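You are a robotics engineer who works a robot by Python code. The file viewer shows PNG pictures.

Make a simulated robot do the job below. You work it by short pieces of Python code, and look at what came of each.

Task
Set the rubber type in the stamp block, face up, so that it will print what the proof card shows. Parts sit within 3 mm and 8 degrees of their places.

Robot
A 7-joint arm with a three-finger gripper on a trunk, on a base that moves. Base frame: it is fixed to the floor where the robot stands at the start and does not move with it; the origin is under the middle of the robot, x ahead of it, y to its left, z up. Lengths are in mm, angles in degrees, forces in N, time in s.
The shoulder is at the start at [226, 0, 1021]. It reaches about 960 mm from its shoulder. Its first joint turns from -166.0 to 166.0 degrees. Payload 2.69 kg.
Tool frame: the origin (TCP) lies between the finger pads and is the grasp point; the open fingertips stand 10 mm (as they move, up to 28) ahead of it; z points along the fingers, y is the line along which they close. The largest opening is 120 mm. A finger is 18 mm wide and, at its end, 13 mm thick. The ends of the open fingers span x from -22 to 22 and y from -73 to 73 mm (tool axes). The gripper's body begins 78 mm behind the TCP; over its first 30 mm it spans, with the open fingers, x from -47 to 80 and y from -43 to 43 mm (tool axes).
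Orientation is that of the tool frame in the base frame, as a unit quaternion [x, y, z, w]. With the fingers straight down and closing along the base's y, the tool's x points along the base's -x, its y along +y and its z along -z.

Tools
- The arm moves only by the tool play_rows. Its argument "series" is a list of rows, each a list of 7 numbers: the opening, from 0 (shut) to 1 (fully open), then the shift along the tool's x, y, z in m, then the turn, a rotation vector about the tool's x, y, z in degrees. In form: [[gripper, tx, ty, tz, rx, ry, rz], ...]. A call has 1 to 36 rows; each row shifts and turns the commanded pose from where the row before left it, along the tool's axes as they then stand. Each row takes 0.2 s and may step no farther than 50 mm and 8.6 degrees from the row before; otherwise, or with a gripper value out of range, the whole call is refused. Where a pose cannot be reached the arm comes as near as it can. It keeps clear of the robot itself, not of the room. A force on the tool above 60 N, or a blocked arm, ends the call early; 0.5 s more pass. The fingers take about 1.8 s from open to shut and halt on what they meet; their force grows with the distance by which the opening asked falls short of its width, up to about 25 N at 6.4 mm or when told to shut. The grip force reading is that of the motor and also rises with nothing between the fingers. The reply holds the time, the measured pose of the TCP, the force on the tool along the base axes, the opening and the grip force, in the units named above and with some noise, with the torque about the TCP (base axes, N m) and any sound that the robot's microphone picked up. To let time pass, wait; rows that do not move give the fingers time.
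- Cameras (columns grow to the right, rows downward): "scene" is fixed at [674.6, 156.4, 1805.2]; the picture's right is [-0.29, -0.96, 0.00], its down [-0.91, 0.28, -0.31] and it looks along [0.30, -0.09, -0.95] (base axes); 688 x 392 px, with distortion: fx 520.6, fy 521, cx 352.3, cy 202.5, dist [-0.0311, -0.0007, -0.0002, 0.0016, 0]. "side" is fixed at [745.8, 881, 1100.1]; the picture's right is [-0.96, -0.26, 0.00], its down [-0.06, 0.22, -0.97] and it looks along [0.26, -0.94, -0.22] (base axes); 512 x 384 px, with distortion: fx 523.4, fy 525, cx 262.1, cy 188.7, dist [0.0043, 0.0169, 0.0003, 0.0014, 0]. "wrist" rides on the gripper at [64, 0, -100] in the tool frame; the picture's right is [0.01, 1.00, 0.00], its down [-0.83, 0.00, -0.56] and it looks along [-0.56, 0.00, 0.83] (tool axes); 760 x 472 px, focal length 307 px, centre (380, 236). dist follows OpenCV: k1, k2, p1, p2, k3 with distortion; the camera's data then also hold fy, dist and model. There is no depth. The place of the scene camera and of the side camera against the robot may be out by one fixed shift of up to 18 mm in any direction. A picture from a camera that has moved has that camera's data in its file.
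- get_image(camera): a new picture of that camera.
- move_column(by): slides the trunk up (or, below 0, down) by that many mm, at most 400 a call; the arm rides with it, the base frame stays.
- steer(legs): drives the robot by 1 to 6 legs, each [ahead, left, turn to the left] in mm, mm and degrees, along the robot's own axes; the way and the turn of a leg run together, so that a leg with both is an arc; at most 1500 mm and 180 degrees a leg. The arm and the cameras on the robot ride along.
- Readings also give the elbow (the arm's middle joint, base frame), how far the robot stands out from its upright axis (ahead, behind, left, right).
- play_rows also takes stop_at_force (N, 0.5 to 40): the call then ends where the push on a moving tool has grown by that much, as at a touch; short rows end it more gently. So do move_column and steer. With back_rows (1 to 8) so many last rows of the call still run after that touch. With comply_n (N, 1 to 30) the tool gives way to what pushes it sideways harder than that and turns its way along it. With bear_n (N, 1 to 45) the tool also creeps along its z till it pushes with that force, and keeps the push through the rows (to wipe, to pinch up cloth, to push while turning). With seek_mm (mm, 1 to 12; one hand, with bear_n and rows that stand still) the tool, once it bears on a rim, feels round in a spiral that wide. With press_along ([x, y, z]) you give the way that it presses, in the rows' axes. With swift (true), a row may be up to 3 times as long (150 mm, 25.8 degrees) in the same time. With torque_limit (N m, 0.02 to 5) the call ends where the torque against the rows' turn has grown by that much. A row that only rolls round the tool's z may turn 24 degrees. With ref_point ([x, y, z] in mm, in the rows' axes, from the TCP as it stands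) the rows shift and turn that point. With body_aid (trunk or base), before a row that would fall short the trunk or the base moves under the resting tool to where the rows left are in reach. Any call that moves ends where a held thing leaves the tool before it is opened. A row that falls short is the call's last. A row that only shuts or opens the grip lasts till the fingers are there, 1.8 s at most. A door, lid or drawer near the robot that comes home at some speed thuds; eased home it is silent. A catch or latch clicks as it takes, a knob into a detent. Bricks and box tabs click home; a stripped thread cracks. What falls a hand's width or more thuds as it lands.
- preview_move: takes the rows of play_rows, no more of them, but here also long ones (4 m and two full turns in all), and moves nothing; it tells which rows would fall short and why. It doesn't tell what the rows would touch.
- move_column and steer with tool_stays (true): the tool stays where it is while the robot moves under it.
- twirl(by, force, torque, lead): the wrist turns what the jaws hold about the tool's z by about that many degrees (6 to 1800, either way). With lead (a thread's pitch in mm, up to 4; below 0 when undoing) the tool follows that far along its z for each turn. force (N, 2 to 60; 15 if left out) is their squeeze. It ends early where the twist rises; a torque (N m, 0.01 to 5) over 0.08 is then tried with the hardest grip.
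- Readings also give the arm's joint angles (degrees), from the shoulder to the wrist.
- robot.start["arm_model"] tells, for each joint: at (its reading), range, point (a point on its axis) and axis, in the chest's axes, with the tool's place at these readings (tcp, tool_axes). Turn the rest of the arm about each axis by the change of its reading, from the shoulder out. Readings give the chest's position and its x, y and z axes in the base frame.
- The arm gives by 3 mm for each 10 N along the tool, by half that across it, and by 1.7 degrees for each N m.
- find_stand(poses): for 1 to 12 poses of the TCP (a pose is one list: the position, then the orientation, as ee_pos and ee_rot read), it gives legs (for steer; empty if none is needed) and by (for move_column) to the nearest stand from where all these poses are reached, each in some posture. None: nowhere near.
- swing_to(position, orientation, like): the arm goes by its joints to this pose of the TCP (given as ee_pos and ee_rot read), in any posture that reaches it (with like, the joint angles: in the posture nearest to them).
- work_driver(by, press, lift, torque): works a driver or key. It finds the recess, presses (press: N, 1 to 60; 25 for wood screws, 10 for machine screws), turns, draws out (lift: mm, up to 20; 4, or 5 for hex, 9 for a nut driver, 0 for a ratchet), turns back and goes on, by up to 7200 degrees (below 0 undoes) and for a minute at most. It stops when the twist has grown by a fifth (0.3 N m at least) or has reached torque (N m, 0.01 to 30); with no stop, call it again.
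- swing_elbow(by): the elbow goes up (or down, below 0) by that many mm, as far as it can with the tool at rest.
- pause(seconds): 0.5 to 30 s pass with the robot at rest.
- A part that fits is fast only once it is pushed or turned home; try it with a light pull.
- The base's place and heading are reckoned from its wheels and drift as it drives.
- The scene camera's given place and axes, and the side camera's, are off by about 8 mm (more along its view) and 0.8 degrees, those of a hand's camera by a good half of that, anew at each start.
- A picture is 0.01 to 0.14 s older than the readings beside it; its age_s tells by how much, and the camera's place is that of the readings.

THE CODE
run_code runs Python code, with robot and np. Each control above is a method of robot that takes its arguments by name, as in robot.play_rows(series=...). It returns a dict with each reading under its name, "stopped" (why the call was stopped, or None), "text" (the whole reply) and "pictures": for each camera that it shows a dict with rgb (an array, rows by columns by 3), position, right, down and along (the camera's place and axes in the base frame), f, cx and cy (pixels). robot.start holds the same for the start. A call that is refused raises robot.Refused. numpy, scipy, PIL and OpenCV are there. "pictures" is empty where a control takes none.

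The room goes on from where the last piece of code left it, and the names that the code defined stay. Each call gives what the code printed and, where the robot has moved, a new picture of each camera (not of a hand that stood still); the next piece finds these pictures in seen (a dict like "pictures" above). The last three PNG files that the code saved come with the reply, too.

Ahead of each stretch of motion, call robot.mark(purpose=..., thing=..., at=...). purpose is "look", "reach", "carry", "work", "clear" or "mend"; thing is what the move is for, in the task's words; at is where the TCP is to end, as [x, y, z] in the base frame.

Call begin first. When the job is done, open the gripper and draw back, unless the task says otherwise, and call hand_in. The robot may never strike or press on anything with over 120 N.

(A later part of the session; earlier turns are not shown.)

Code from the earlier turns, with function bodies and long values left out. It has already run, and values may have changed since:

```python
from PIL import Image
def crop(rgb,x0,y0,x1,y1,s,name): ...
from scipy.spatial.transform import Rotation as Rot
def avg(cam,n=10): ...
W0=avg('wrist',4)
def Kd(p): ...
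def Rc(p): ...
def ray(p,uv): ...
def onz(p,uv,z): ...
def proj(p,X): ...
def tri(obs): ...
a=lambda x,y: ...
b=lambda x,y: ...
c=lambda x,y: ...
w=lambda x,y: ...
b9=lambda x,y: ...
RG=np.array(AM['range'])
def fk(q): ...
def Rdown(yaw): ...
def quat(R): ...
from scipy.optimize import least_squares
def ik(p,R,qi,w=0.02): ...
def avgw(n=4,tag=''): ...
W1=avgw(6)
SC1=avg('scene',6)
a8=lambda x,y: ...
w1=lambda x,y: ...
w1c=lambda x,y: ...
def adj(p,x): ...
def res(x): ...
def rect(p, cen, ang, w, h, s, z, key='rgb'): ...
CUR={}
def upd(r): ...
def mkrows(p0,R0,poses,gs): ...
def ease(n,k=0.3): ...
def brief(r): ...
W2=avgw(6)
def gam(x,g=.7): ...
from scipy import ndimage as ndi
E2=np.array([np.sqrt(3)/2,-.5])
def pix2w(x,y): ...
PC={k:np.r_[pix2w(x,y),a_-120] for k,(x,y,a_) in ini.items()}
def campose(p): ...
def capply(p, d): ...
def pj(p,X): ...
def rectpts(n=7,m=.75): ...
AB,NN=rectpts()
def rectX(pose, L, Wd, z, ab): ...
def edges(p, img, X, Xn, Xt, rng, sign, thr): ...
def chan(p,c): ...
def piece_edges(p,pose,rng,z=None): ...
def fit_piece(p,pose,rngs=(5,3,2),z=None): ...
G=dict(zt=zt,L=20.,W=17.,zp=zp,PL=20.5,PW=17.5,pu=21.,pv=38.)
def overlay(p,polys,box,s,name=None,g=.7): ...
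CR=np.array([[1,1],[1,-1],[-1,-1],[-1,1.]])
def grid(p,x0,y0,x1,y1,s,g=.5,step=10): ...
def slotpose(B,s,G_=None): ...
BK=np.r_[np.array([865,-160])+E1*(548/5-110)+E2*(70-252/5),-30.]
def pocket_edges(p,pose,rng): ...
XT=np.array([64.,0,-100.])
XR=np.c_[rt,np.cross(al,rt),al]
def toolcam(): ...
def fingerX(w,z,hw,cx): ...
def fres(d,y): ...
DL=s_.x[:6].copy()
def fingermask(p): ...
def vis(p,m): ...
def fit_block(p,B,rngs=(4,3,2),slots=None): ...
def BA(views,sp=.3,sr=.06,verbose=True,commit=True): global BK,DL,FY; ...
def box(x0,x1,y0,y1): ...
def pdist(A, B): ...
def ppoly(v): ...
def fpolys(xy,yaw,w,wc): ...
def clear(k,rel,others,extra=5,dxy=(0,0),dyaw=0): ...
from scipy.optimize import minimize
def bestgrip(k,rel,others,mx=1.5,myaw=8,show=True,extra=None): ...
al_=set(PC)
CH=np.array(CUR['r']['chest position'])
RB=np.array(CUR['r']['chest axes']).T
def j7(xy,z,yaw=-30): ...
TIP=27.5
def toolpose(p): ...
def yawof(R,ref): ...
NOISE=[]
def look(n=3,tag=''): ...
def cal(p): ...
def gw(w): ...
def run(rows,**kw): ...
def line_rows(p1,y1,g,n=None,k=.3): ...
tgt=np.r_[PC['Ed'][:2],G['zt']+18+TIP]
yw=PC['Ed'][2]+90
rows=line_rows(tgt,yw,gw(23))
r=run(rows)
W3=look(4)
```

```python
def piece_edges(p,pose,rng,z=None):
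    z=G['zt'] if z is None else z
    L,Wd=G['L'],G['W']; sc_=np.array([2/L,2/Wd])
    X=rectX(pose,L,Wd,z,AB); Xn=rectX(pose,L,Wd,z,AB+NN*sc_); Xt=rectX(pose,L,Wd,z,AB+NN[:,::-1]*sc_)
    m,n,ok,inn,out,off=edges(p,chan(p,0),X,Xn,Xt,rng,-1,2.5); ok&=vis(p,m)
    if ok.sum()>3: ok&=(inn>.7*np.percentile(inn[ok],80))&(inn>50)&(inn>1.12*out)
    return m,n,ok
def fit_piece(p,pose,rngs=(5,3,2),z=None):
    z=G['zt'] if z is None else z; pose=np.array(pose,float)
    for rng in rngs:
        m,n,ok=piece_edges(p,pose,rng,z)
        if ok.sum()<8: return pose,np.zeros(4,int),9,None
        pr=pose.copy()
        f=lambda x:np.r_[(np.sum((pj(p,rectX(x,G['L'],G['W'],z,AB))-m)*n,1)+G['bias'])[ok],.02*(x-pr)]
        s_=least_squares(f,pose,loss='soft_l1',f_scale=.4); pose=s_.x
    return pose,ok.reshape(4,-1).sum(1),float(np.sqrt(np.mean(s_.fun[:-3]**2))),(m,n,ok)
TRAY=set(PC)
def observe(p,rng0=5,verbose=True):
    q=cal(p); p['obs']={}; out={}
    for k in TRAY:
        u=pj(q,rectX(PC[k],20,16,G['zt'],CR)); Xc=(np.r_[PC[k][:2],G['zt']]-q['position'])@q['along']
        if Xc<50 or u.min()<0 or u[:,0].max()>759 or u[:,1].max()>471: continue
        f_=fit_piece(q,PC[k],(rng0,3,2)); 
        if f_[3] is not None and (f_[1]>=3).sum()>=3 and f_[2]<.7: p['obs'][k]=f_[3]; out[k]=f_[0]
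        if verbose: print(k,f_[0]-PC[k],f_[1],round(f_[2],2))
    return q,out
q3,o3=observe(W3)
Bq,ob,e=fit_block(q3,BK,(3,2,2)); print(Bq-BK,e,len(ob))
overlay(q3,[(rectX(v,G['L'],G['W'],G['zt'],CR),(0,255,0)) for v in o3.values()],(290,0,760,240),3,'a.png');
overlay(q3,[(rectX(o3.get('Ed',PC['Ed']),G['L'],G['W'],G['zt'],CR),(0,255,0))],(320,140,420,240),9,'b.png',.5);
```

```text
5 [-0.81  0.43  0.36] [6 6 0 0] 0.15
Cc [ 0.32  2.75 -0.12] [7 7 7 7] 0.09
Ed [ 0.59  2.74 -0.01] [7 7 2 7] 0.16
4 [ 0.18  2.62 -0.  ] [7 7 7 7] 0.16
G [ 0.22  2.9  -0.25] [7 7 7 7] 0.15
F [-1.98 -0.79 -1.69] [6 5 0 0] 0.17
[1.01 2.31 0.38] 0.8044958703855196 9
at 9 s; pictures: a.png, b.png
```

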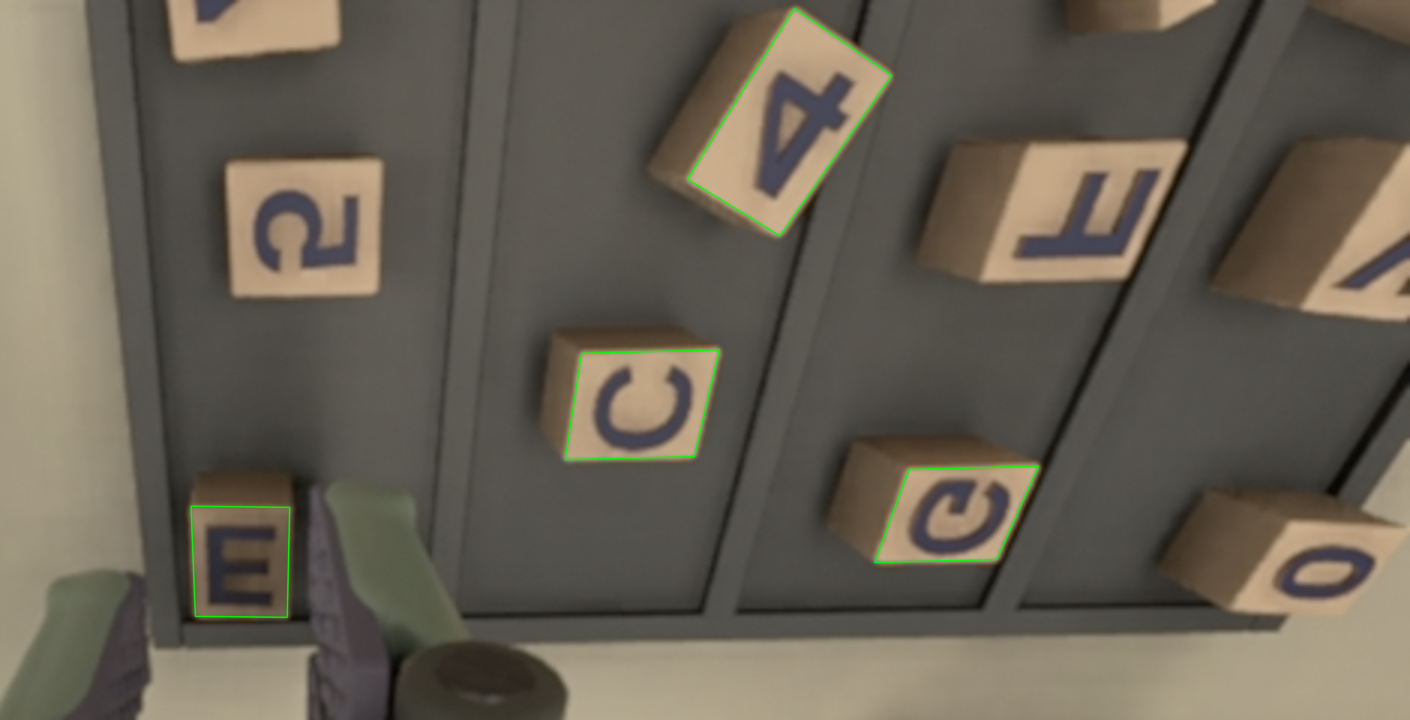

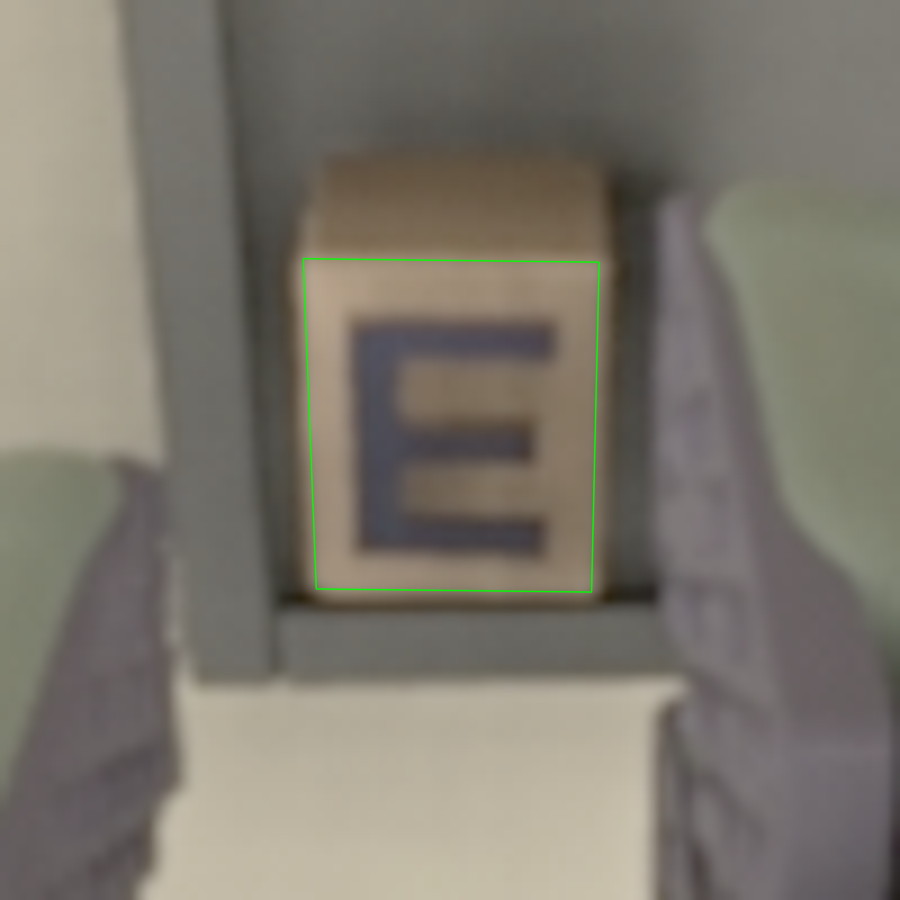

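```python
def coarse(q,items,rng=4.5,st=.5):
    # items: (pose,L,W,z,channel,sign); best common xy shift by edge contrast
    d=np.arange(-rng,rng+.01,st); D=np.stack(np.meshgrid(d,d,indexing='ij'),-1).reshape(-1,2); sc_=np.zeros(len(D))
    for pose,L,Wd,z,ch,sg in items:
        s2=np.array([2/L,2/Wd])*.8; Xi=rectX(pose,L,Wd,z,AB-NN*s2); Xo=rectX(pose,L,Wd,z,AB+NN*s2); D3=np.c_[D,np.zeros(len(D))][:,None]
        ui=pj(q,(Xi+D3).reshape(-1,3)); uo=pj(q,(Xo+D3).reshape(-1,3)); im=chan(q,ch)
        ok=vis(q,ui)&vis(q,uo)&(ui.min(1)>1)&(ui[:,0]<758)&(ui[:,1]<470)
        vi=ndi.map_coordinates(im,ui.T[::-1],order=1,mode='nearest')+5; vo=ndi.map_coordinates(im,uo.T[::-1],order=1,mode='nearest')+5
        sc_+=(np.clip(sg*np.log(vo/vi),-.4,.4)*ok).reshape(len(D),-1).sum(1)
    return D[sc_.argmax()]
def inview(q,pose,z,dmax=400):
    Xc=(np.r_[pose[:2],z]-q['position'])@q['along']; u=pj(q,rectX(pose,20,16,z,CR))
    return Xc>50 and np.linalg.norm(np.r_[pose[:2],z]-q['position'])<dmax and u.min()>2 and u[:,0].max()<757 and u[:,1].max()<469
def observe(p,verbose=True):
    q=cal(p); p['obs']={}; out={}; ks=[k for k in TRAY if inview(q,PC[k],G['zt'])]
    sh=np.r_[coarse(q,[(PC[k],G['L'],G['W'],G['zt'],0,-1) for k in ks]),0]
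    for k in ks:
        f_=fit_piece(q,PC[k]+sh,(4,3,2))
        good=f_[3] is not None and (f_[1]>=3).sum()>=3 and f_[2]<.6
        if good: p['obs'][k]=f_[3]; out[k]=f_[0]
        if verbose: print(k,f_[0]-PC[k],f_[1],round(f_[2],2),good)
    return q,out
q3,o3=observe(W3)
Bq,ob,e=fit_block(q3,BK+[.5,2.7,0],(2,2,2)); print(Bq-BK,e,len(ob)); W3['bobs']={}
W1['loose']=1.5
VIEWS=[W1,W2,W3]; BA(VIEWS,sp=1.2,sr=.12)
def truecam(p):
    q=capply(capply(p,DL),p.get('e',np.zeros(6))); q['fm']=fingermask(p); return q
def truetool(q):
    c_=capply(toolcam(),DL); t,R=campose(q); tc,Rc_=campose(c_); Rt=R@Rc_.T; return t-Rt@tc,Rt
for p in VIEWS: print(truetool(truecam(p))[0],toolpose(p)[0])
print(PC['Ed'])
P,R=truetool(truecam(W3)); print(R.T@(np.r_[PC['Ed'][:2],G['zt']]-P),yawof(R,-30),R[:,2]*57.3)
```

```text
5 [ 0.36  2.57 -0.24] [7 7 7 7] 0.19 True
Cc [ 0.32  2.75 -0.12] [7 7 7 7] 0.09 True
Ed [ 0.59  2.74 -0.01] [7 7 2 7] 0.16 True
4 [ 0.18  2.62 -0.  ] [7 7 7 7] 0.17 True
G [ 0.22  2.9  -0.25] [7 7 7 7] 0.15 True
F [-0.    2.73 -1.57] [7 7 7 7] 0.18 True
[1.01 2.31 0.38] 0.804461096970942 9
mount [ 5.84 -6.19  4.67 -0.    0.    0.18] finger [ 9.54 27.41  9.22 13.32  1.24 -0.5 ]
{'zt': 770.57, 'L': 19.68, 'W': 15.66, 'zp': 780.12, 'PL': 21.43, 'PW': 17.66, 'pu': 20.98, 'pv': 38.08, 'bias': 0.55} block [ 877.41 -162.22  -30.07]
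0 678 0.24 [ 0.85 -0.78 -0.47 -0.13  0.13  0.02]
1 659 0.22 [ 0.84 -0.3  -0.28  0.06 -0.01 -0.02]
2 163 0.14 [ 0.81  0.7   0.53 -0.05 -0.02 -0.02]
[ 929.32  -14.56 1012.76] [ 930.25  -15.46 1012.66]
[1038.29   73.07  906.84] [1038.15   72.13  906.84]
[1042.47  108.52  816.68] [1042.28  109.74  816.68]
[1044.42  109.82 -121.15]
[ 2.27  1.28 46.1 ] -30.733646282473273 [ -0.39  -0.   -57.3 ]
at 9 s; pictures: none, as the robot has not moved
```

```python
q3=truecam(W3); q2=truecam(W2)
polys=[]
for k in('Cc','G','F','Ed','4'):
    for h,col in((0,(0,255,0)),(16,(255,0,0)),(18,(0,255,255)),(20,(255,255,0))): polys.append((rectX(PC[k],20,16,G['zt']-h,CR),col))
overlay(q3,polys,(460,30,700,200),6,'a.png',.55)
polys=[]
for s in('r2_7','r2_6','r3_5','r1_6'):
    for h,col in((0,(0,255,0)),(5,(255,0,0)),(7,(0,255,255)),(9,(255,255,0))): polys.append((rectX(slotpose(BK,s),G['PL'],G['PW'],G['zp']-h,CR),col))
overlay(q2,polys,(0,85,135,235),8,'b.png',.5);
```

```text
at 9 s; pictures: a.png, b.png
```

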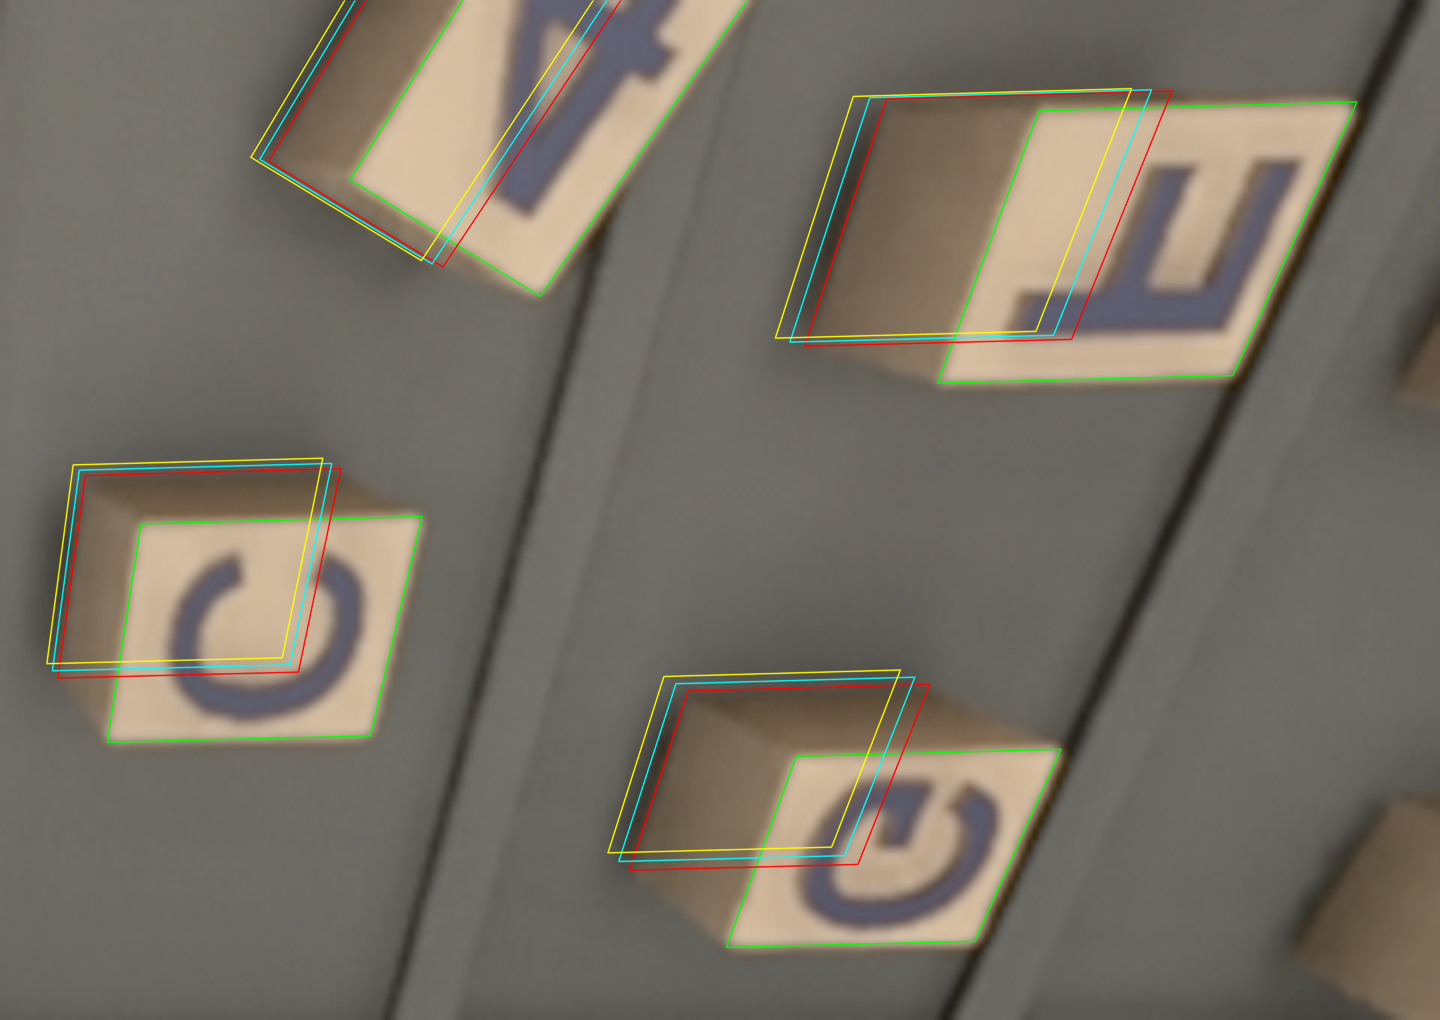

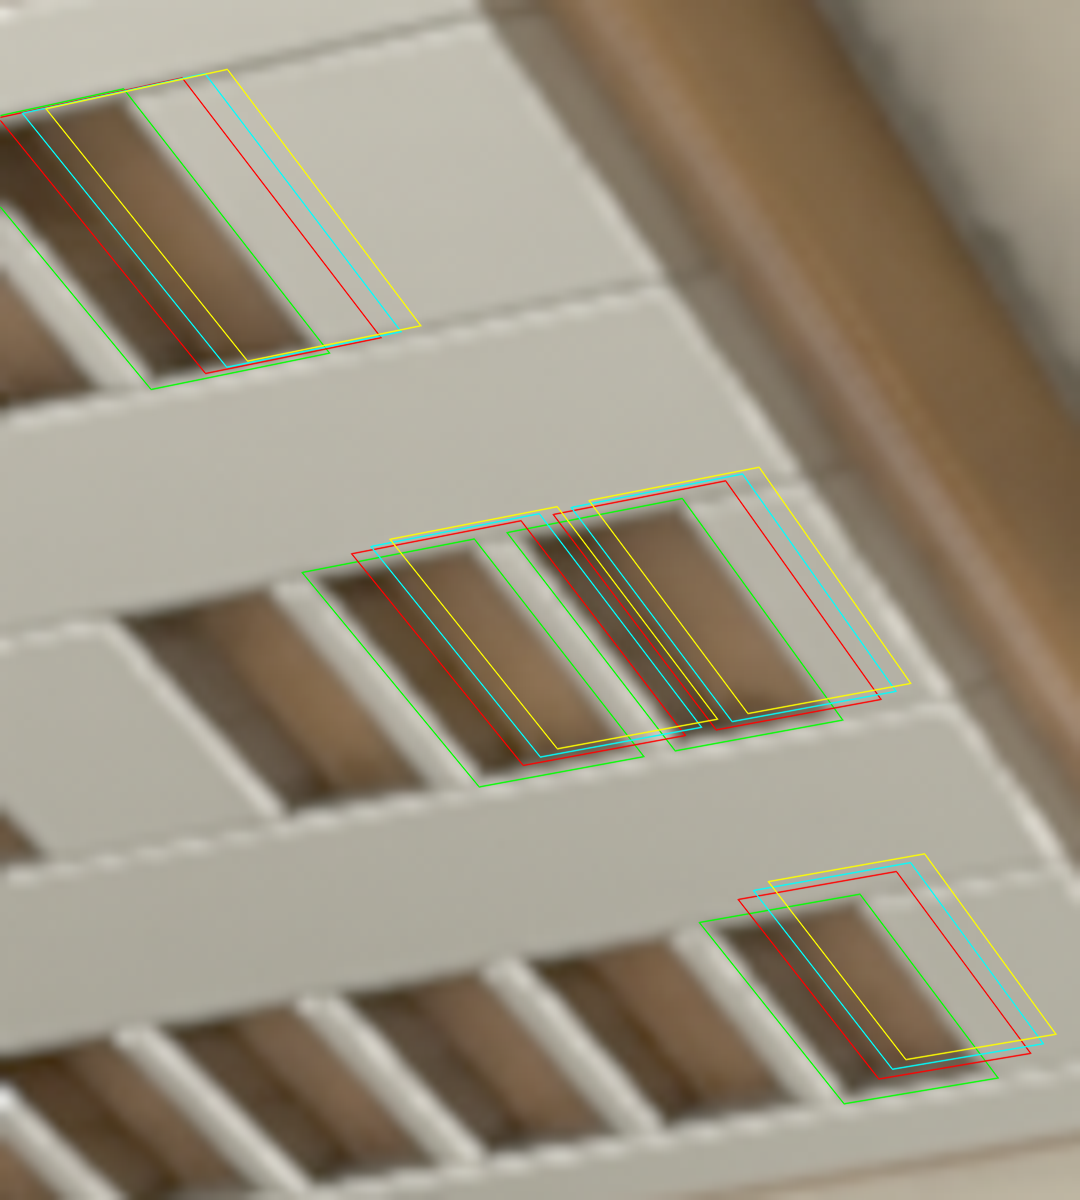

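```python
G['h']=16.; G['d']=7.5
def relrows(d,dyaw,g,n,latn=None):
    # d: shift in the tool's present axes (mm); dyaw: turn about the base's up axis; sideways part is done in the first latn rows
    latn=latn or n; sl=np.r_[ease(latn,.3),np.ones(n-latn)]; sz=ease(n,.35)
    poses=[(np.array([d[0]*a_,d[1]*a_,d[2]*b_]),Rot.from_euler('z',-dyaw*a_,degrees=True).as_matrix()) for a_,b_ in zip(sl,sz)]
    return mkrows(np.zeros(3),np.eye(3),poses,[g]*n)
d=R.T@(np.r_[PC['Ed'][:2],G['zt']]-P)-[0,0,TIP-6.5]; dy=PC['Ed'][2]+90-yawof(R,-30); print(d,dy)
r=run(relrows(d,dy,CUR['g'],5,3),stop_at_force=8); CUR['yaw_cmd']+=dy; print(brief(r))
Wa=look(3)
if not r['stopped']:
    r=run([[gw(13.5),0,0,0,0,0,0]]*2); print(r['text'])
Wb=look(3)
Image.fromarray(np.hstack([grid(Wa,310,150,430,270,6),grid(Wb,310,150,430,270,6)])).save('a.png')
```

```text
[ 2.27  1.28 25.1 ] -0.41921484412584675
{'t': 10.1, 'stopped': None, 'ee_pos': [1046.5, 109.7, 791.5], 'wrist_force': [0.3, -1.2, -0.4], 'grip_width': 23.2, 'gripper_force': 0.0, 'joint angles': [77.9, 106.9, -98.4, 124.2, -79.9, 74.0, -1.1], 'elbow': [832.0, -166.0, 1121.6]}
t: 11.1
ee_pos: [1046.4, 109.7, 791.4]
ee_rot: [0.871, 0.492, -0.003, -0.002]
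wrist_force: [-0.1, -0.1, 0.5]
mean force: [-0.02, 0.11, -0.04]
ft_torque: [0.02, -0.01, 0.05]
grip_width: 16.0
gripper_force: 7.7
joint angles: [77.9, 106.9, -98.4, 124.2, -79.9, 74.0, -1.1]
elbow: [832.0, -166.0, 1121.6]
joints allow a turn about the tool's z of: [120.0, -170.0]
trunk travel left (down, up): [-598.0, 15.0]
robot x, y, heading: [430.2, 75.4, 14.2]
stands out: [677.0, 306.0, 306.0, 408.0]
chest position: [551.3, 104.0, 1020.4]
chest axes: [[0.9695, 0.2452, 0.0], [-0.2452, 0.9695, 0.0], [0.0, 0.0, 1.0]]
at 11 s; pictures: scene, wrist, side, a.png
```

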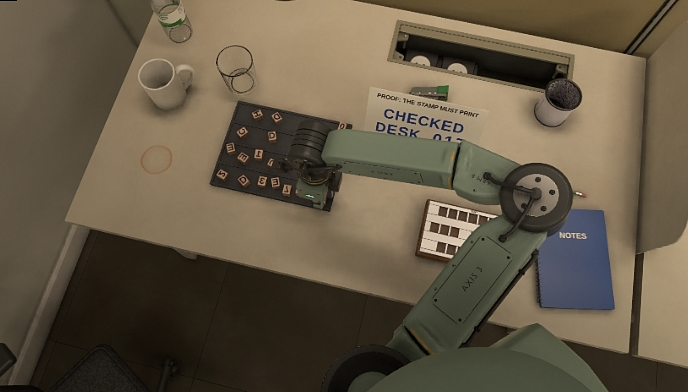

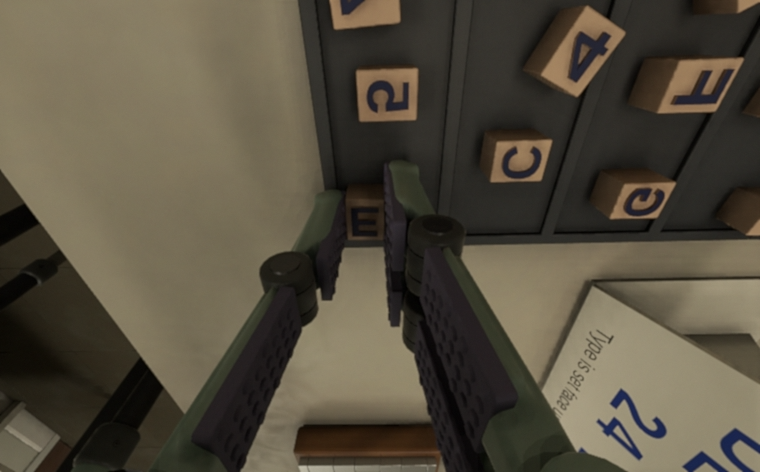

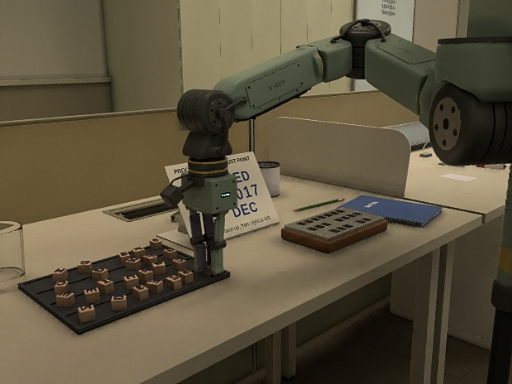

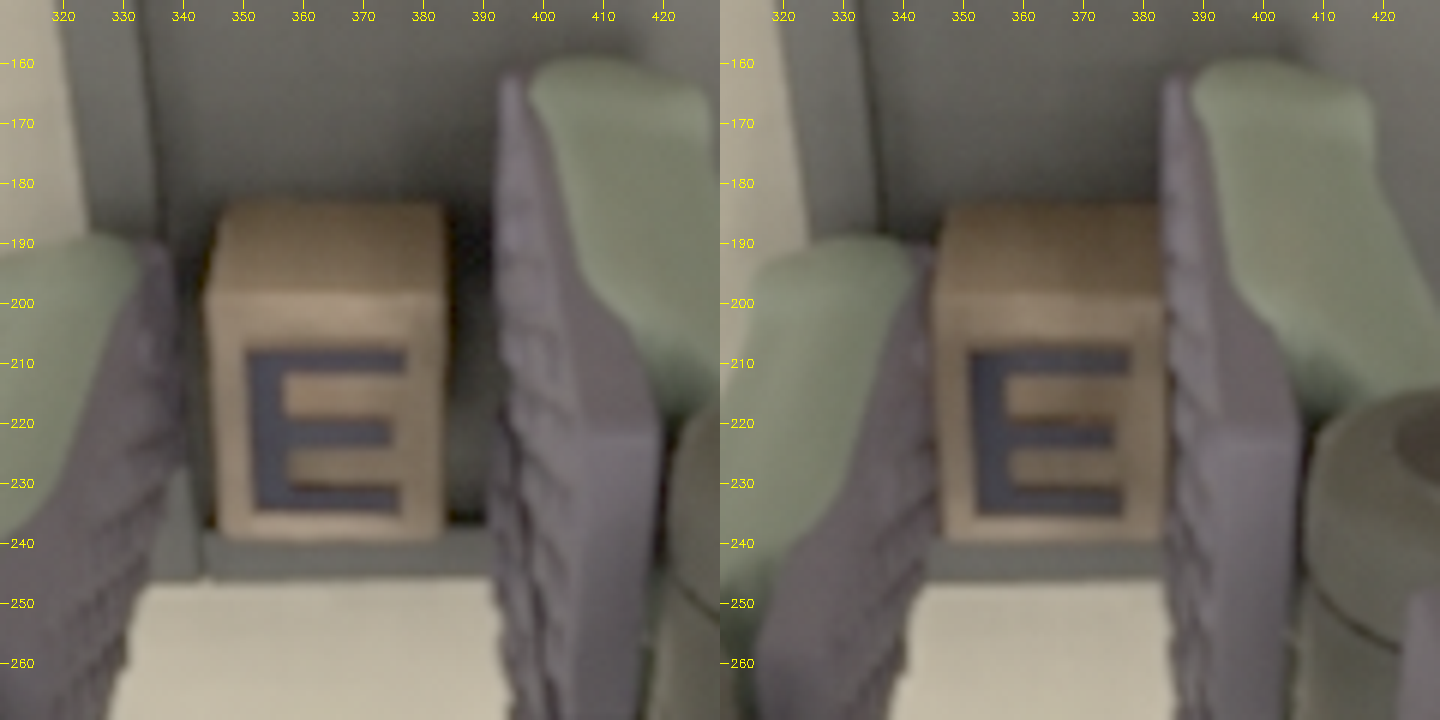

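```python
qa,oa=observe(Wa); Wa['bobs']={}
VIEWS.append(Wa); BA(VIEWS,sp=1.2,sr=.12)
P,R=truetool(truecam(Wa)); print(R.T@(np.r_[PC['Ed'][:2],G['zt']]-P),yawof(R,-30),R[:,2]*57.3, P)
P3,R3=truetool(truecam(W3)); print(R3.T@(P-P3))
# the held piece, in tool axes
def handcam(p):
    c_=capply(toolcam(),DL); c_['rgbf']=p['rgbf']; return c_
def heldX(x,hx,hy,zt_,ab): 
    # x: (x,y,tilt about y in deg, turn about z in deg)
    Rm=Rot.from_euler('yz',x[2:4],degrees=True).as_matrix()
    return (np.c_[ab[:,0]*hx,ab[:,1]*hy,ab[:,2] if ab.shape[1]>2 else np.zeros(len(ab))]@Rm.T)+[x[0],x[1],zt_]
def held_edges(p,hx,hy,zt_,x0=0.):
    c_=handcam(p); im=chan(p,0); t=np.linspace(-.6,.6,7); o=np.ones(7); out=[]
    for ab,nrm,sg in((np.c_[o,t,0*o],[1,0,0],-1),(np.c_[-o,t,0*o],[-1,0,0],-1),(np.c_[o,t,16*o],[0,0,1],-1)):
        X=heldX([x0,0,0,0],hx,hy,zt_,ab); m,n,ok,inn,ou,off=edges(c_,im,X,X+nrm,X+[0,1,0],4,sg,1.5); out.append((m,n,ok,off))
    return out
for p in(Wa,Wb):
    for m,n,ok,off in held_edges(p,10,8,21): print(off,ok,m[3])
print(NOISE)
```

```text
5 [0.25 0.54 0.1 ] [7 7 7 7] 0.25 True
Cc [ 0.3   0.46 -0.08] [7 7 7 7] 0.13 True
Ed [ 0.29  0.59 -0.44] [7 7 0 6] 0.12 True
4 [ 0.4   0.47 -0.06] [7 7 7 7] 0.25 True
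G [ 0.24  0.4  -0.14] [7 7 7 7] 0.18 True
F [ 0.36  0.43 -0.19] [7 7 7 7] 0.21 True
mount [ 5.69 -6.26  4.67 -0.04  0.06  0.19] finger [ 9.54 27.38  9.22 13.32  1.22 -0.5 ]
{'zt': 770.56, 'L': 19.73, 'W': 15.71, 'zp': 779.91, 'PL': 21.41, 'PW': 17.64, 'pu': 20.99, 'pv': 38.1, 'bias': 0.53} block [ 877.51 -162.27  -30.07]
0 678 0.24 [ 0.87 -0.78 -0.52 -0.13  0.1   0.01]
1 659 0.22 [ 1.02 -0.27 -0.35  0.08 -0.04 -0.02]
2 163 0.13 [ 0.82  0.6   0.37 -0.02 -0.02  0.  ]
3 160 0.17 [ 0.    0.2   0.34 -0.05  0.05 -0.01]
[-0.64 -0.44 20.05] -31.225226076258167 [ -0.41   0.06 -57.3 ] [1045.43  110.27  790.61]
[ 2.89  1.79 26.1 ]
[-2.   -2.04 -2.09 -2.05 -2.29 -2.33 -2.07] [ True  True  True  True  True  True  True] [364.8  198.28]
[2.53 2.65 2.59 2.42 2.52 2.69 2.77] [ True  True  True  True  True  True  True] [365.86 239.14]
[-2.54 -3.16 -3.16 -3.25 -3.23 -3.31 -3.2 ] [ True  True  True  True  True  True  True] [366.15 183.59]
[-2.13 -2.24 -2.11 -2.22 -2.3  -2.54 -2.69] [ True  True  True  True  True  True  True] [364.8  198.45]
[2.82 2.8  2.75 2.72 2.81 2.8  2.72] [ True  True  True  True  True  True  True] [365.86 239.45]
[-3.35 -3.56 -3.64 -3.59 -3.75 -3.71 -3.31] [ True  True  True  True  True  True  True] [366.15 183.93]
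[array([-0.74,  0.73,  1.15,  0.2 ,  0.03, -0.18]), array([-2.46,  2.19,  0.77, -0.04, -0.09,  0.03]), array([-0.37,  1.32, -0.78, -0.05, -0.07, -0.18]), array([-0.37,  1.35, -0.78, -0.06, -0.07, -0.19])]
at 11 s; pictures: none, as the robot has not moved
```

```python
q1=truecam(W1); q2=truecam(W2); q3=truecam(W3)
cTL,e1_=tri([(q1,(291,372)),(q2,(393,455))]); cBL,e2_=tri([(q1,w1(155,394)),(q2,(373,248)),(q3,(573,251))]); cBR,e3_=tri([(q1,w1c(440,660)),(q2,(152,283))])
print(cTL,e1_,cBL,e2_,cBR,e3_)
gl,e_=tri([(q1,(431,376)),(q2,(671,291))]); print('glass foot',gl,e_)
a_,b_=np.meshgrid(np.linspace(0,1,50),np.linspace(0,1,36)); CARD=cBL+a_.reshape(-1,1)*(cBR-cBL)+b_.reshape(-1,1)*(cTL-cBL)
a_,b_=np.meshgrid(np.linspace(0,2*np.pi,40),np.linspace(752,865,20)); GLASS=np.c_[gl[0]+40*np.cos(a_.ravel()),gl[1]+40*np.sin(a_.ravel()),b_.ravel()]
OBST=np.r_[CARD,GLASS]
HB=[([-24,-38,-78],[24,38,0]),([-23,-27,0],[23,27,37]),([-47,-45,-145],[30,45,-70]),([25,-20,-135],[100,20,-82]),([-48,-48,-290],[48,48,-145])]
def handclear(P,R):
    X=(OBST-P)@R; return min(np.linalg.norm(np.maximum(np.maximum(np.array(lo)-X,X-np.array(hi)),0),axis=1).min() for lo,hi in HB)
def fly_poses(p1,y1,zc,up,down,bow=0.,R1=None):
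    # up/down: vertical stretches (mm) at the ends before/after any sideways travel
    p0,R0,y0=CUR['p'],CUR['R'],CUR['yaw']; p1=np.array(p1,float); dist=np.linalg.norm((p1-p0)[:2])+bow
    k=.3 if abs(y1-y0)<150 else .15; eff=1-2*k*(1-2/np.pi)
    n=int(max(5,np.ceil(abs(y1-y0)/8.4/eff),np.ceil(dist/42/eff))); s=np.r_[0,0,ease(n,k),1,1]; N=len(s)
    z=np.full(N,float(zc)); z0,z1=p0[2],p1[2]
    z[0]=z0+.35*up; z[1]=z0+up; z[2]=z[1]+.6*(zc-z[1]); z[3]=z[1]+.92*(zc-z[1])
    z[-1]=z1; z[-2]=z1+.3*down; z[-3]=z1+down; z[-4]=z[-3]+.5*(zc-z[-3]); z[-5]=z[-3]+.88*(zc-z[-3])
    R1=Rdown(y1) if R1 is None else R1
    E0=Rot.from_matrix(R0@Rdown(y0).T).as_rotvec(); E1_=Rot.from_matrix(R1@Rdown(y1).T).as_rotvec()
    return [(np.r_[p0[:2]+(p1-p0)[:2]*t-E2*bow*np.sin(np.pi*t),zz],Rot.from_rotvec(E0*(1-t)+E1_*t).as_matrix()@Rdown(y0+(y1-y0)*t)) for t,zz in zip(s,z)]
def fly(p1,y1,zc,up,down,g=None,R1=None,go=True,need=15):
    best=None
    for bow in(0,15,30,45,60,80,100,130):
        ps=fly_poses(p1,y1,zc,up,down,bow,R1); cl=[handclear(*x) for x in ps]; lim=min(need,cl[0]-.5,cl[-1]-.5)
        if best is None or min(cl)>best[0]+.5: best=(min(cl),ps,bow)
        if min(cl)>=lim: best=(min(cl),ps,bow); break
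    cl,ps,bow=best; gs=[CUR['g']]*3+[CUR['g'] if g is None else g]*(len(ps)-3)
    rows=mkrows(CUR['p'],CUR['R'],ps,gs); A=np.array(rows)
    pv=robot.preview_move(series=rows)['text']
    print('fly rows',len(rows),'bow',bow,'clear %.0f'%cl,'max step %.0f %.1f'%(np.linalg.norm(A[:,1:4],axis=1).max()*1000,np.linalg.norm(A[:,4:],axis=1).max()),pv)
    if not go: return rows
    assert pv.startswith('every row') and cl>4, 'path'
    CUR['yaw_cmd']=y1; r=run(rows); print(brief(r)); assert not r['stopped'], r['stopped']
    return r
HELD=dict(k='Ed',rel=90,off=np.array([-.64,0,20.05]))
def slot_tcp(s,rel,gap,B=None):
    sp=slotpose(BK if B is None else B,s); yw=sp[2]+rel; yw=yw-360 if yw>100 else yw
    return np.r_[sp[:2],G['zp']+gap+G['h']]-Rdown(yw)@HELD['off'],yw
CUR['p'],CUR['R']=P,R; CUR['yaw']=yawof(R,-30)
t_,yw=slot_tcp('r1_2',90,6); print(t_,yw)
robot.mark(purpose="carry",thing="rubber type E",at=[float(t_[0]),float(t_[1]),float(t_[2]-13)])
TRAY.discard('Ed')
r=fly(t_,yw,848,22,12)
W5=look(4)
```

```text
[1200.92  -42.61  900.66] [array([ 0. , -0.2]), array([0.1, 0.3])] [1127.45   -1.01  750.99] [array([-0.3,  0.2]), array([0.5, 0.1]), array([-1.3,  0.2])] [1007.56 -209.43  754.77] [array([ 0., -0.]), array([0., 0.])]
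glass foot [1385.58  213.27  754.36] [array([-0.1, -0.9]), array([1.4, 1.1])]
[ 899.41 -199.2   821.96] 59.928260687147116
fly rows 18 bow 0 clear 84 max step 31 8.3 would fall short: row 14, 15, 16 (row 14: the arm would meet the robot's body; short by 12.0 mm and 3.0 degrees; another posture of the arm reaches the last pose; with body_aid the robot looks for a place from which the rows are in reach)
Traceback (most recent call last):
  File "code24", line 44, in <module>
    r=fly(t_,yw,848,22,12)
  File "code24", line 33, in fly
    assert pv.startswith('every row') and cl>4, 'path'
           ^^^^^^^^^^^^^^^^^^^^^^^^^^^^^^^^^^^
AssertionError: path
at 11 s; pictures: scene, wrist, side
```

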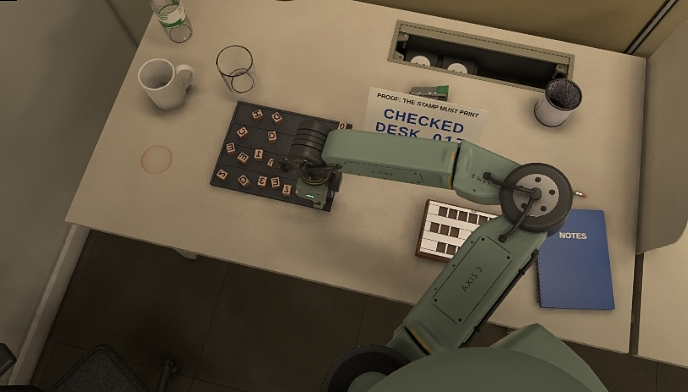

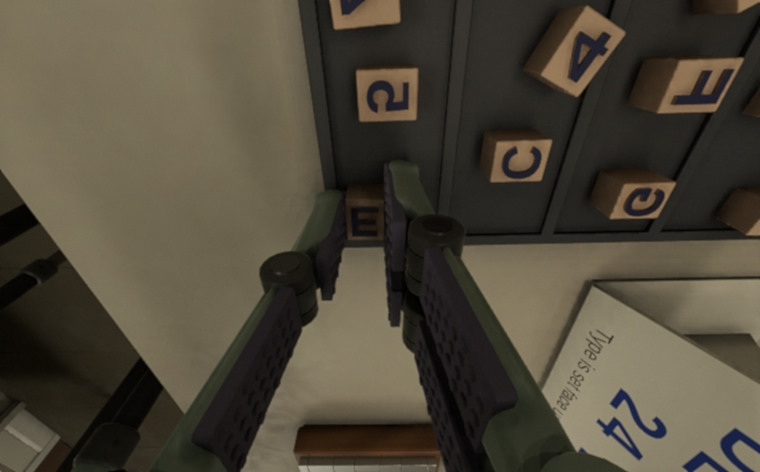

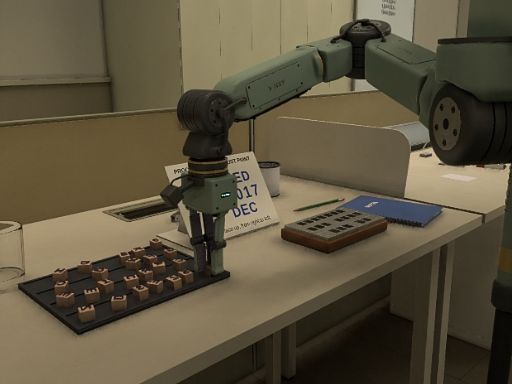

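```python
def pv_line(p1,y1,via=None):
    ps=fly_poses(p1,y1,848,22,12); return robot.preview_move(series=mkrows(CUR['p'],CUR['R'],ps,[CUR['g']]*len(ps)))['text']
for s in('r1_0','r1_2','r1_4','r1_6','r2_0','r2_7','r3_0','r3_5'):
    for rel in(0,90):
        t_,yw=slot_tcp(s,rel,6); print(s,rel,pv_line(t_,yw)[:230])
ps=fly_poses(*slot_tcp('r1_2',90,6),848,22,12)
for i in(12,13,14): print(i+1,ps[i][0],j7(ps[i][0][:2],ps[i][0][2]))
Image.fromarray(np.vstack([gam(SC1['rgbf'],.55),gam(seen['scene']['rgb'],.55)])).resize((1032,1176)).save('a.png')
```

```text
r1_0 0 would fall short: row 11, 12, 13, 14 (row 11: the arm would meet the robot's body; short by 7.0 mm and 0.0 degrees; another posture of the arm reaches the last pose; with body_aid the robot looks for a place from which the rows ar
r1_0 90 would fall short: row 13, 14, 15, 16 (row 13: the arm would meet the robot's body; short by 32.0 mm and 8.0 degrees; another posture of the arm reaches the last pose; with body_aid the robot looks for a place from which the rows a
r1_2 0 would fall short: row 12, 13, 15 (row 12: the arm would meet the robot's body; short by 24.0 mm and 0.0 degrees; another posture of the arm reaches the last pose; with body_aid the robot looks for a place from which the rows are i
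r1_2 90 would fall short: row 14, 15, 16 (row 14: the arm would meet the robot's body; short by 12.0 mm and 3.0 degrees; another posture of the arm reaches the last pose; with body_aid the robot looks for a place from which the rows are i
r1_4 0 every row is in reach
r1_4 90 every row is in reach
r1_6 0 every row is in reach
r1_6 90 every row is in reach
r2_0 0 would fall short: row 10, 11, 12, 13, 14 (row 10: the arm would meet the robot's body; short by 9.0 mm and 0.0 degrees; another posture of the arm reaches the last pose; with body_aid the robot looks for a place from which the row
r2_0 90 would fall short: row 12, 13, 14, 15, 16 (row 12: the arm would meet the robot's body; short by 33.0 mm and 8.0 degrees; another posture of the arm reaches the last pose; with body_aid the robot looks for a place from which the ro
r2_7 0 every row is in reach
r2_7 90 every row is in reach
r3_0 0 would fall short: row 10, 11, 12, 13, 14 (row 10: the arm would meet the robot's body; short by 19.0 mm and 0.0 degrees; another posture of the arm reaches the last pose; with body_aid the robot looks for a place from which the ro
r3_0 90 would fall short: row 12, 13, 14, 15, 16, 17 (row 12: the arm would meet the robot's body; short by 35.0 mm and 8.0 degrees; another posture of the arm reaches the last pose; with body_aid the robot looks for a place from which th
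r3_5 0 would fall short: row 10, 11 (row 10: the arm would meet the robot's body; short by 17.0 mm and 0.0 degrees; another posture of the arm reaches the last pose; with body_aid the robot looks for a place from which the rows are in re
r3_5 90 would fall short: row 14, 15, 16 (row 14: the arm would meet the robot's body; short by 9.0 mm and 3.0 degrees; another posture of the arm reaches the last pose; with body_aid the robot looks for a place from which the rows are in
13 [ 919.67 -156.28  848.  ] [124. 103. -87. 124. -77.  85. -45.]
14 [ 908.96 -178.96  846.32] [126. 103. -87. 123. -77.  85. -50.]
15 [ 901.89 -193.96  840.98] [128. 104. -89. 121. -78.  84. -52.]
at 11 s; pictures: scene, wrist, side, a.png
```

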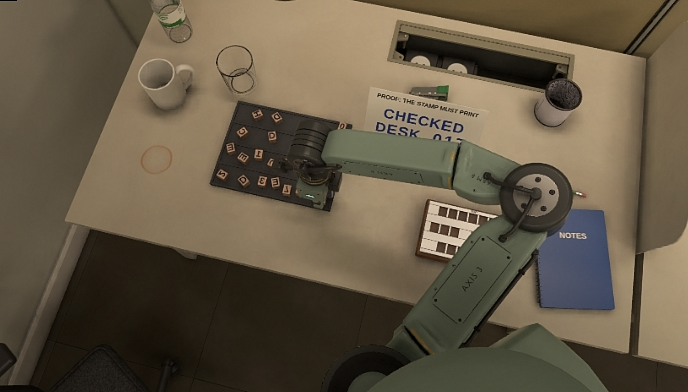

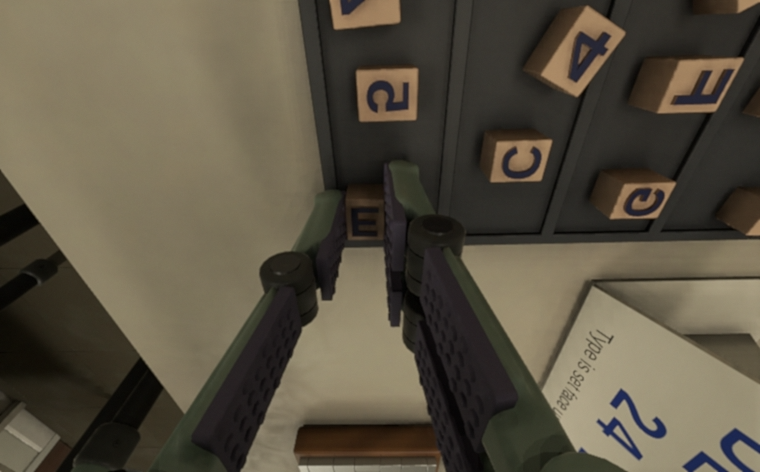

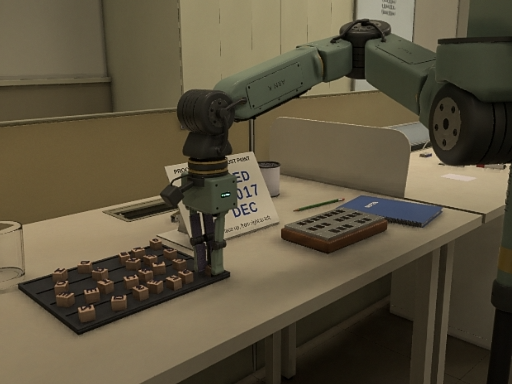

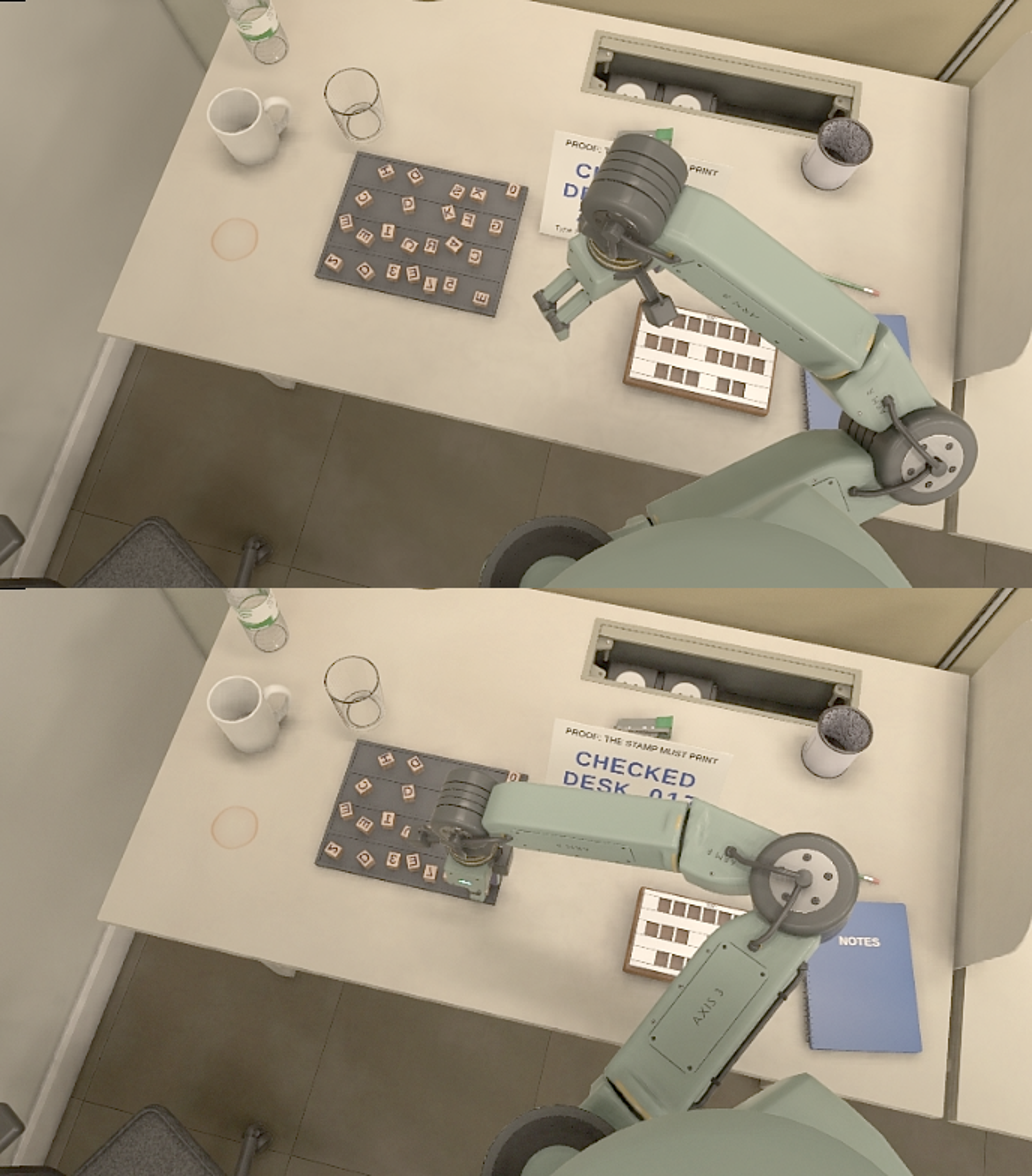

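```python
bx,by,bh=CUR['r']['robot x, y, heading']
def virt(P,yaw,st):
    Rz=Rot.from_euler('z',bh-st[2],degrees=True).as_matrix(); return Rz@(np.array(P)-[st[0],st[1],0])+[bx,by,0],yaw+bh-st[2]
def pv_path(pts):
    ps=[(np.array(p),Rdown(y)) for p,y in pts]; return robot.preview_move(series=mkrows(CUR['p'],CUR['R'],ps,[CUR['g']]*len(ps)))['text']
for st in[(420,110,-12),(425,105,-15)]:
    print(st)
    up=(CUR['p']+[0,0,56],CUR['yaw'])
    for s in('r1_0','r2_0','r3_0','r3_5','r3_3','r2_7'):
        t_,yw=slot_tcp(s,0,0); print(s,pv_path([up,virt(t_+[0,0,35],yw,st),virt(t_-[0,0,8],yw,st),virt(t_+[-15,-25,35],yw,st)])[:120])
    for k in('H','Da','2','Ea','Ca','0'):
        t_=np.r_[PC[k][:2],791]; print(k,pv_path([up,virt(t_+[0,0,56],-30,st),virt(t_,-30,st),virt(t_+[25,0,0],-30,st)])[:120])
print(tri([(capply(W0,DL),(713,258)),(q1,(697,166))]))
```

```text
(420, 110, -12)
r1_0 every row is in reach
r2_0 every row is in reach
r3_0 every row is in reach
r3_5 every row is in reach
r3_3 every row is in reach
r2_7 every row is in reach
H every row is in reach
Da every row is in reach
2 every row is in reach
Ea every row is in reach
Ca every row is in reach
0 every row is in reach
(425, 105, -15)
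r1_0 every row is in reach
r2_0 every row is in reach
r3_0 every row is in reach
r3_5 every row is in reach
r3_3 every row is in reach
r2_7 every row is in reach
H every row is in reach
Da every row is in reach
2 every row is in reach
Ea every row is in reach
Ca every row is in reach
0 every row is in reach
(array([934.75, 757.41, 416.09]), [array([1.9, 0.3]), array([-2.1, -0.3])])
at 11 s; pictures: scene, wrist, side
```

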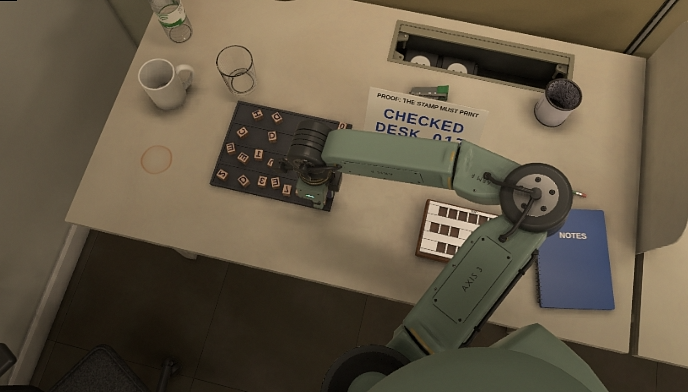

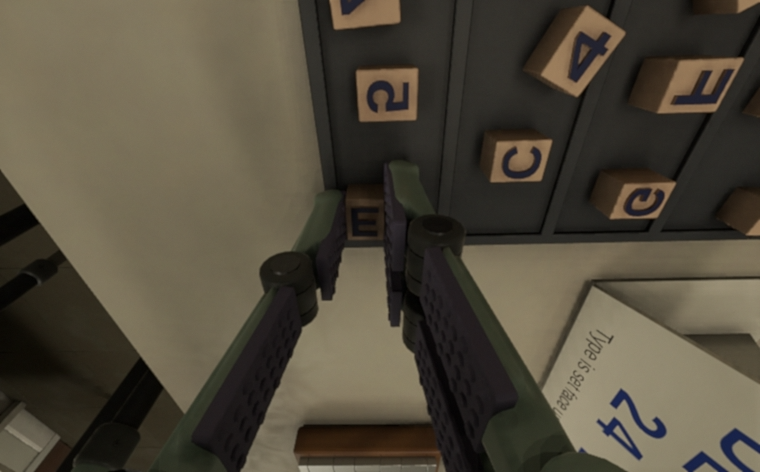

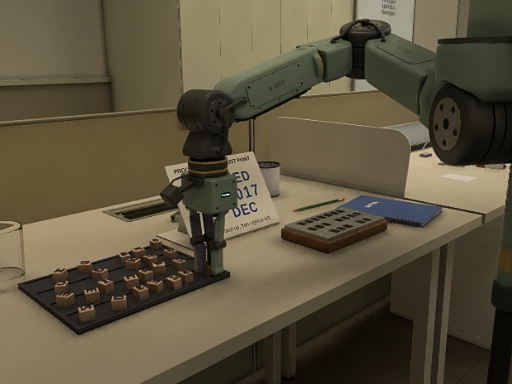

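```python
p0,R0,y0=CUR['p'],CUR['R'],CUR['yaw']
ps=[(p0+[0,0,7],R0),(p0+[0,0,22],R0)]
for s,z in zip(ease(6),(40,51,56,57,57,57)): ps.append((p0+[-50*s,-20*s,z],Rdown(y0+38*s)))
Pe,ye=ps[-1][0],y0+38; cl=[]
for t in np.linspace(0,1,12):
    Rz=Rot.from_euler('z',-26.2*t,degrees=True).as_matrix(); cl.append(round(handclear(Rz@(Pe-[bx,by,0])+[bx-8*t,by+33*t,0],Rdown(ye-26.2*t))))
print(cl); rows=mkrows(p0,R0,ps,[CUR['g']]*len(ps)); assert min(cl)>40
robot.mark(purpose="carry",thing="rubber type E",at=[899.,-199.,809.])
CUR['yaw_cmd']=ye; r=run(rows); print(brief(r))
assert not r['stopped'] and r['grip_width']>15
r=robot.steer(legs=[[-8,33,-26.2]]); CUR['yaw_cmd']=ye-26.2; upd(r); print(r['text'])
W5=look(4)
```

```text
[139, 129, 122, 115, 109, 104, 99, 96, 93, 91, 90, 90]
{'t': 13.2, 'stopped': None, 'ee_pos': [994.4, 89.4, 849.2], 'wrist_force': [-0.2, 2.0, -0.5], 'grip_width': 16.0, 'gripper_force': 7.2, 'joint angles': [88.7, 107.3, -86.1, 132.6, -74.7, 81.2, -39.3], 'elbow': [774.7, -192.1, 1129.2]}
t: 15.0
ee_pos: [937.1, -129.8, 849.1]
ee_rot: [0.817, 0.577, -0.001, 0.0]
wrist_force: [-0.2, -0.1, 0.0]
ft_torque: [-0.03, 0.0, -0.01]
grip_width: 16.0
gripper_force: 6.8
joint angles: [88.7, 107.3, -86.1, 132.5, -74.7, 81.2, -39.2]
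elbow: [613.9, -284.4, 1129.1]
trunk travel left (down, up): [-598.0, 15.0]
robot x, y, heading: [421.6, 103.5, -12.1]
stands out: [604.0, 306.0, 306.0, 419.0]
chest position: [545.7, 79.4, 1020.1]
chest axes: [[0.9779, -0.2088, -0.0001], [0.2088, 0.9779, 0.0], [0.0001, 0.0, 1.0]]
at 15 s; pictures: scene, wrist, side
```

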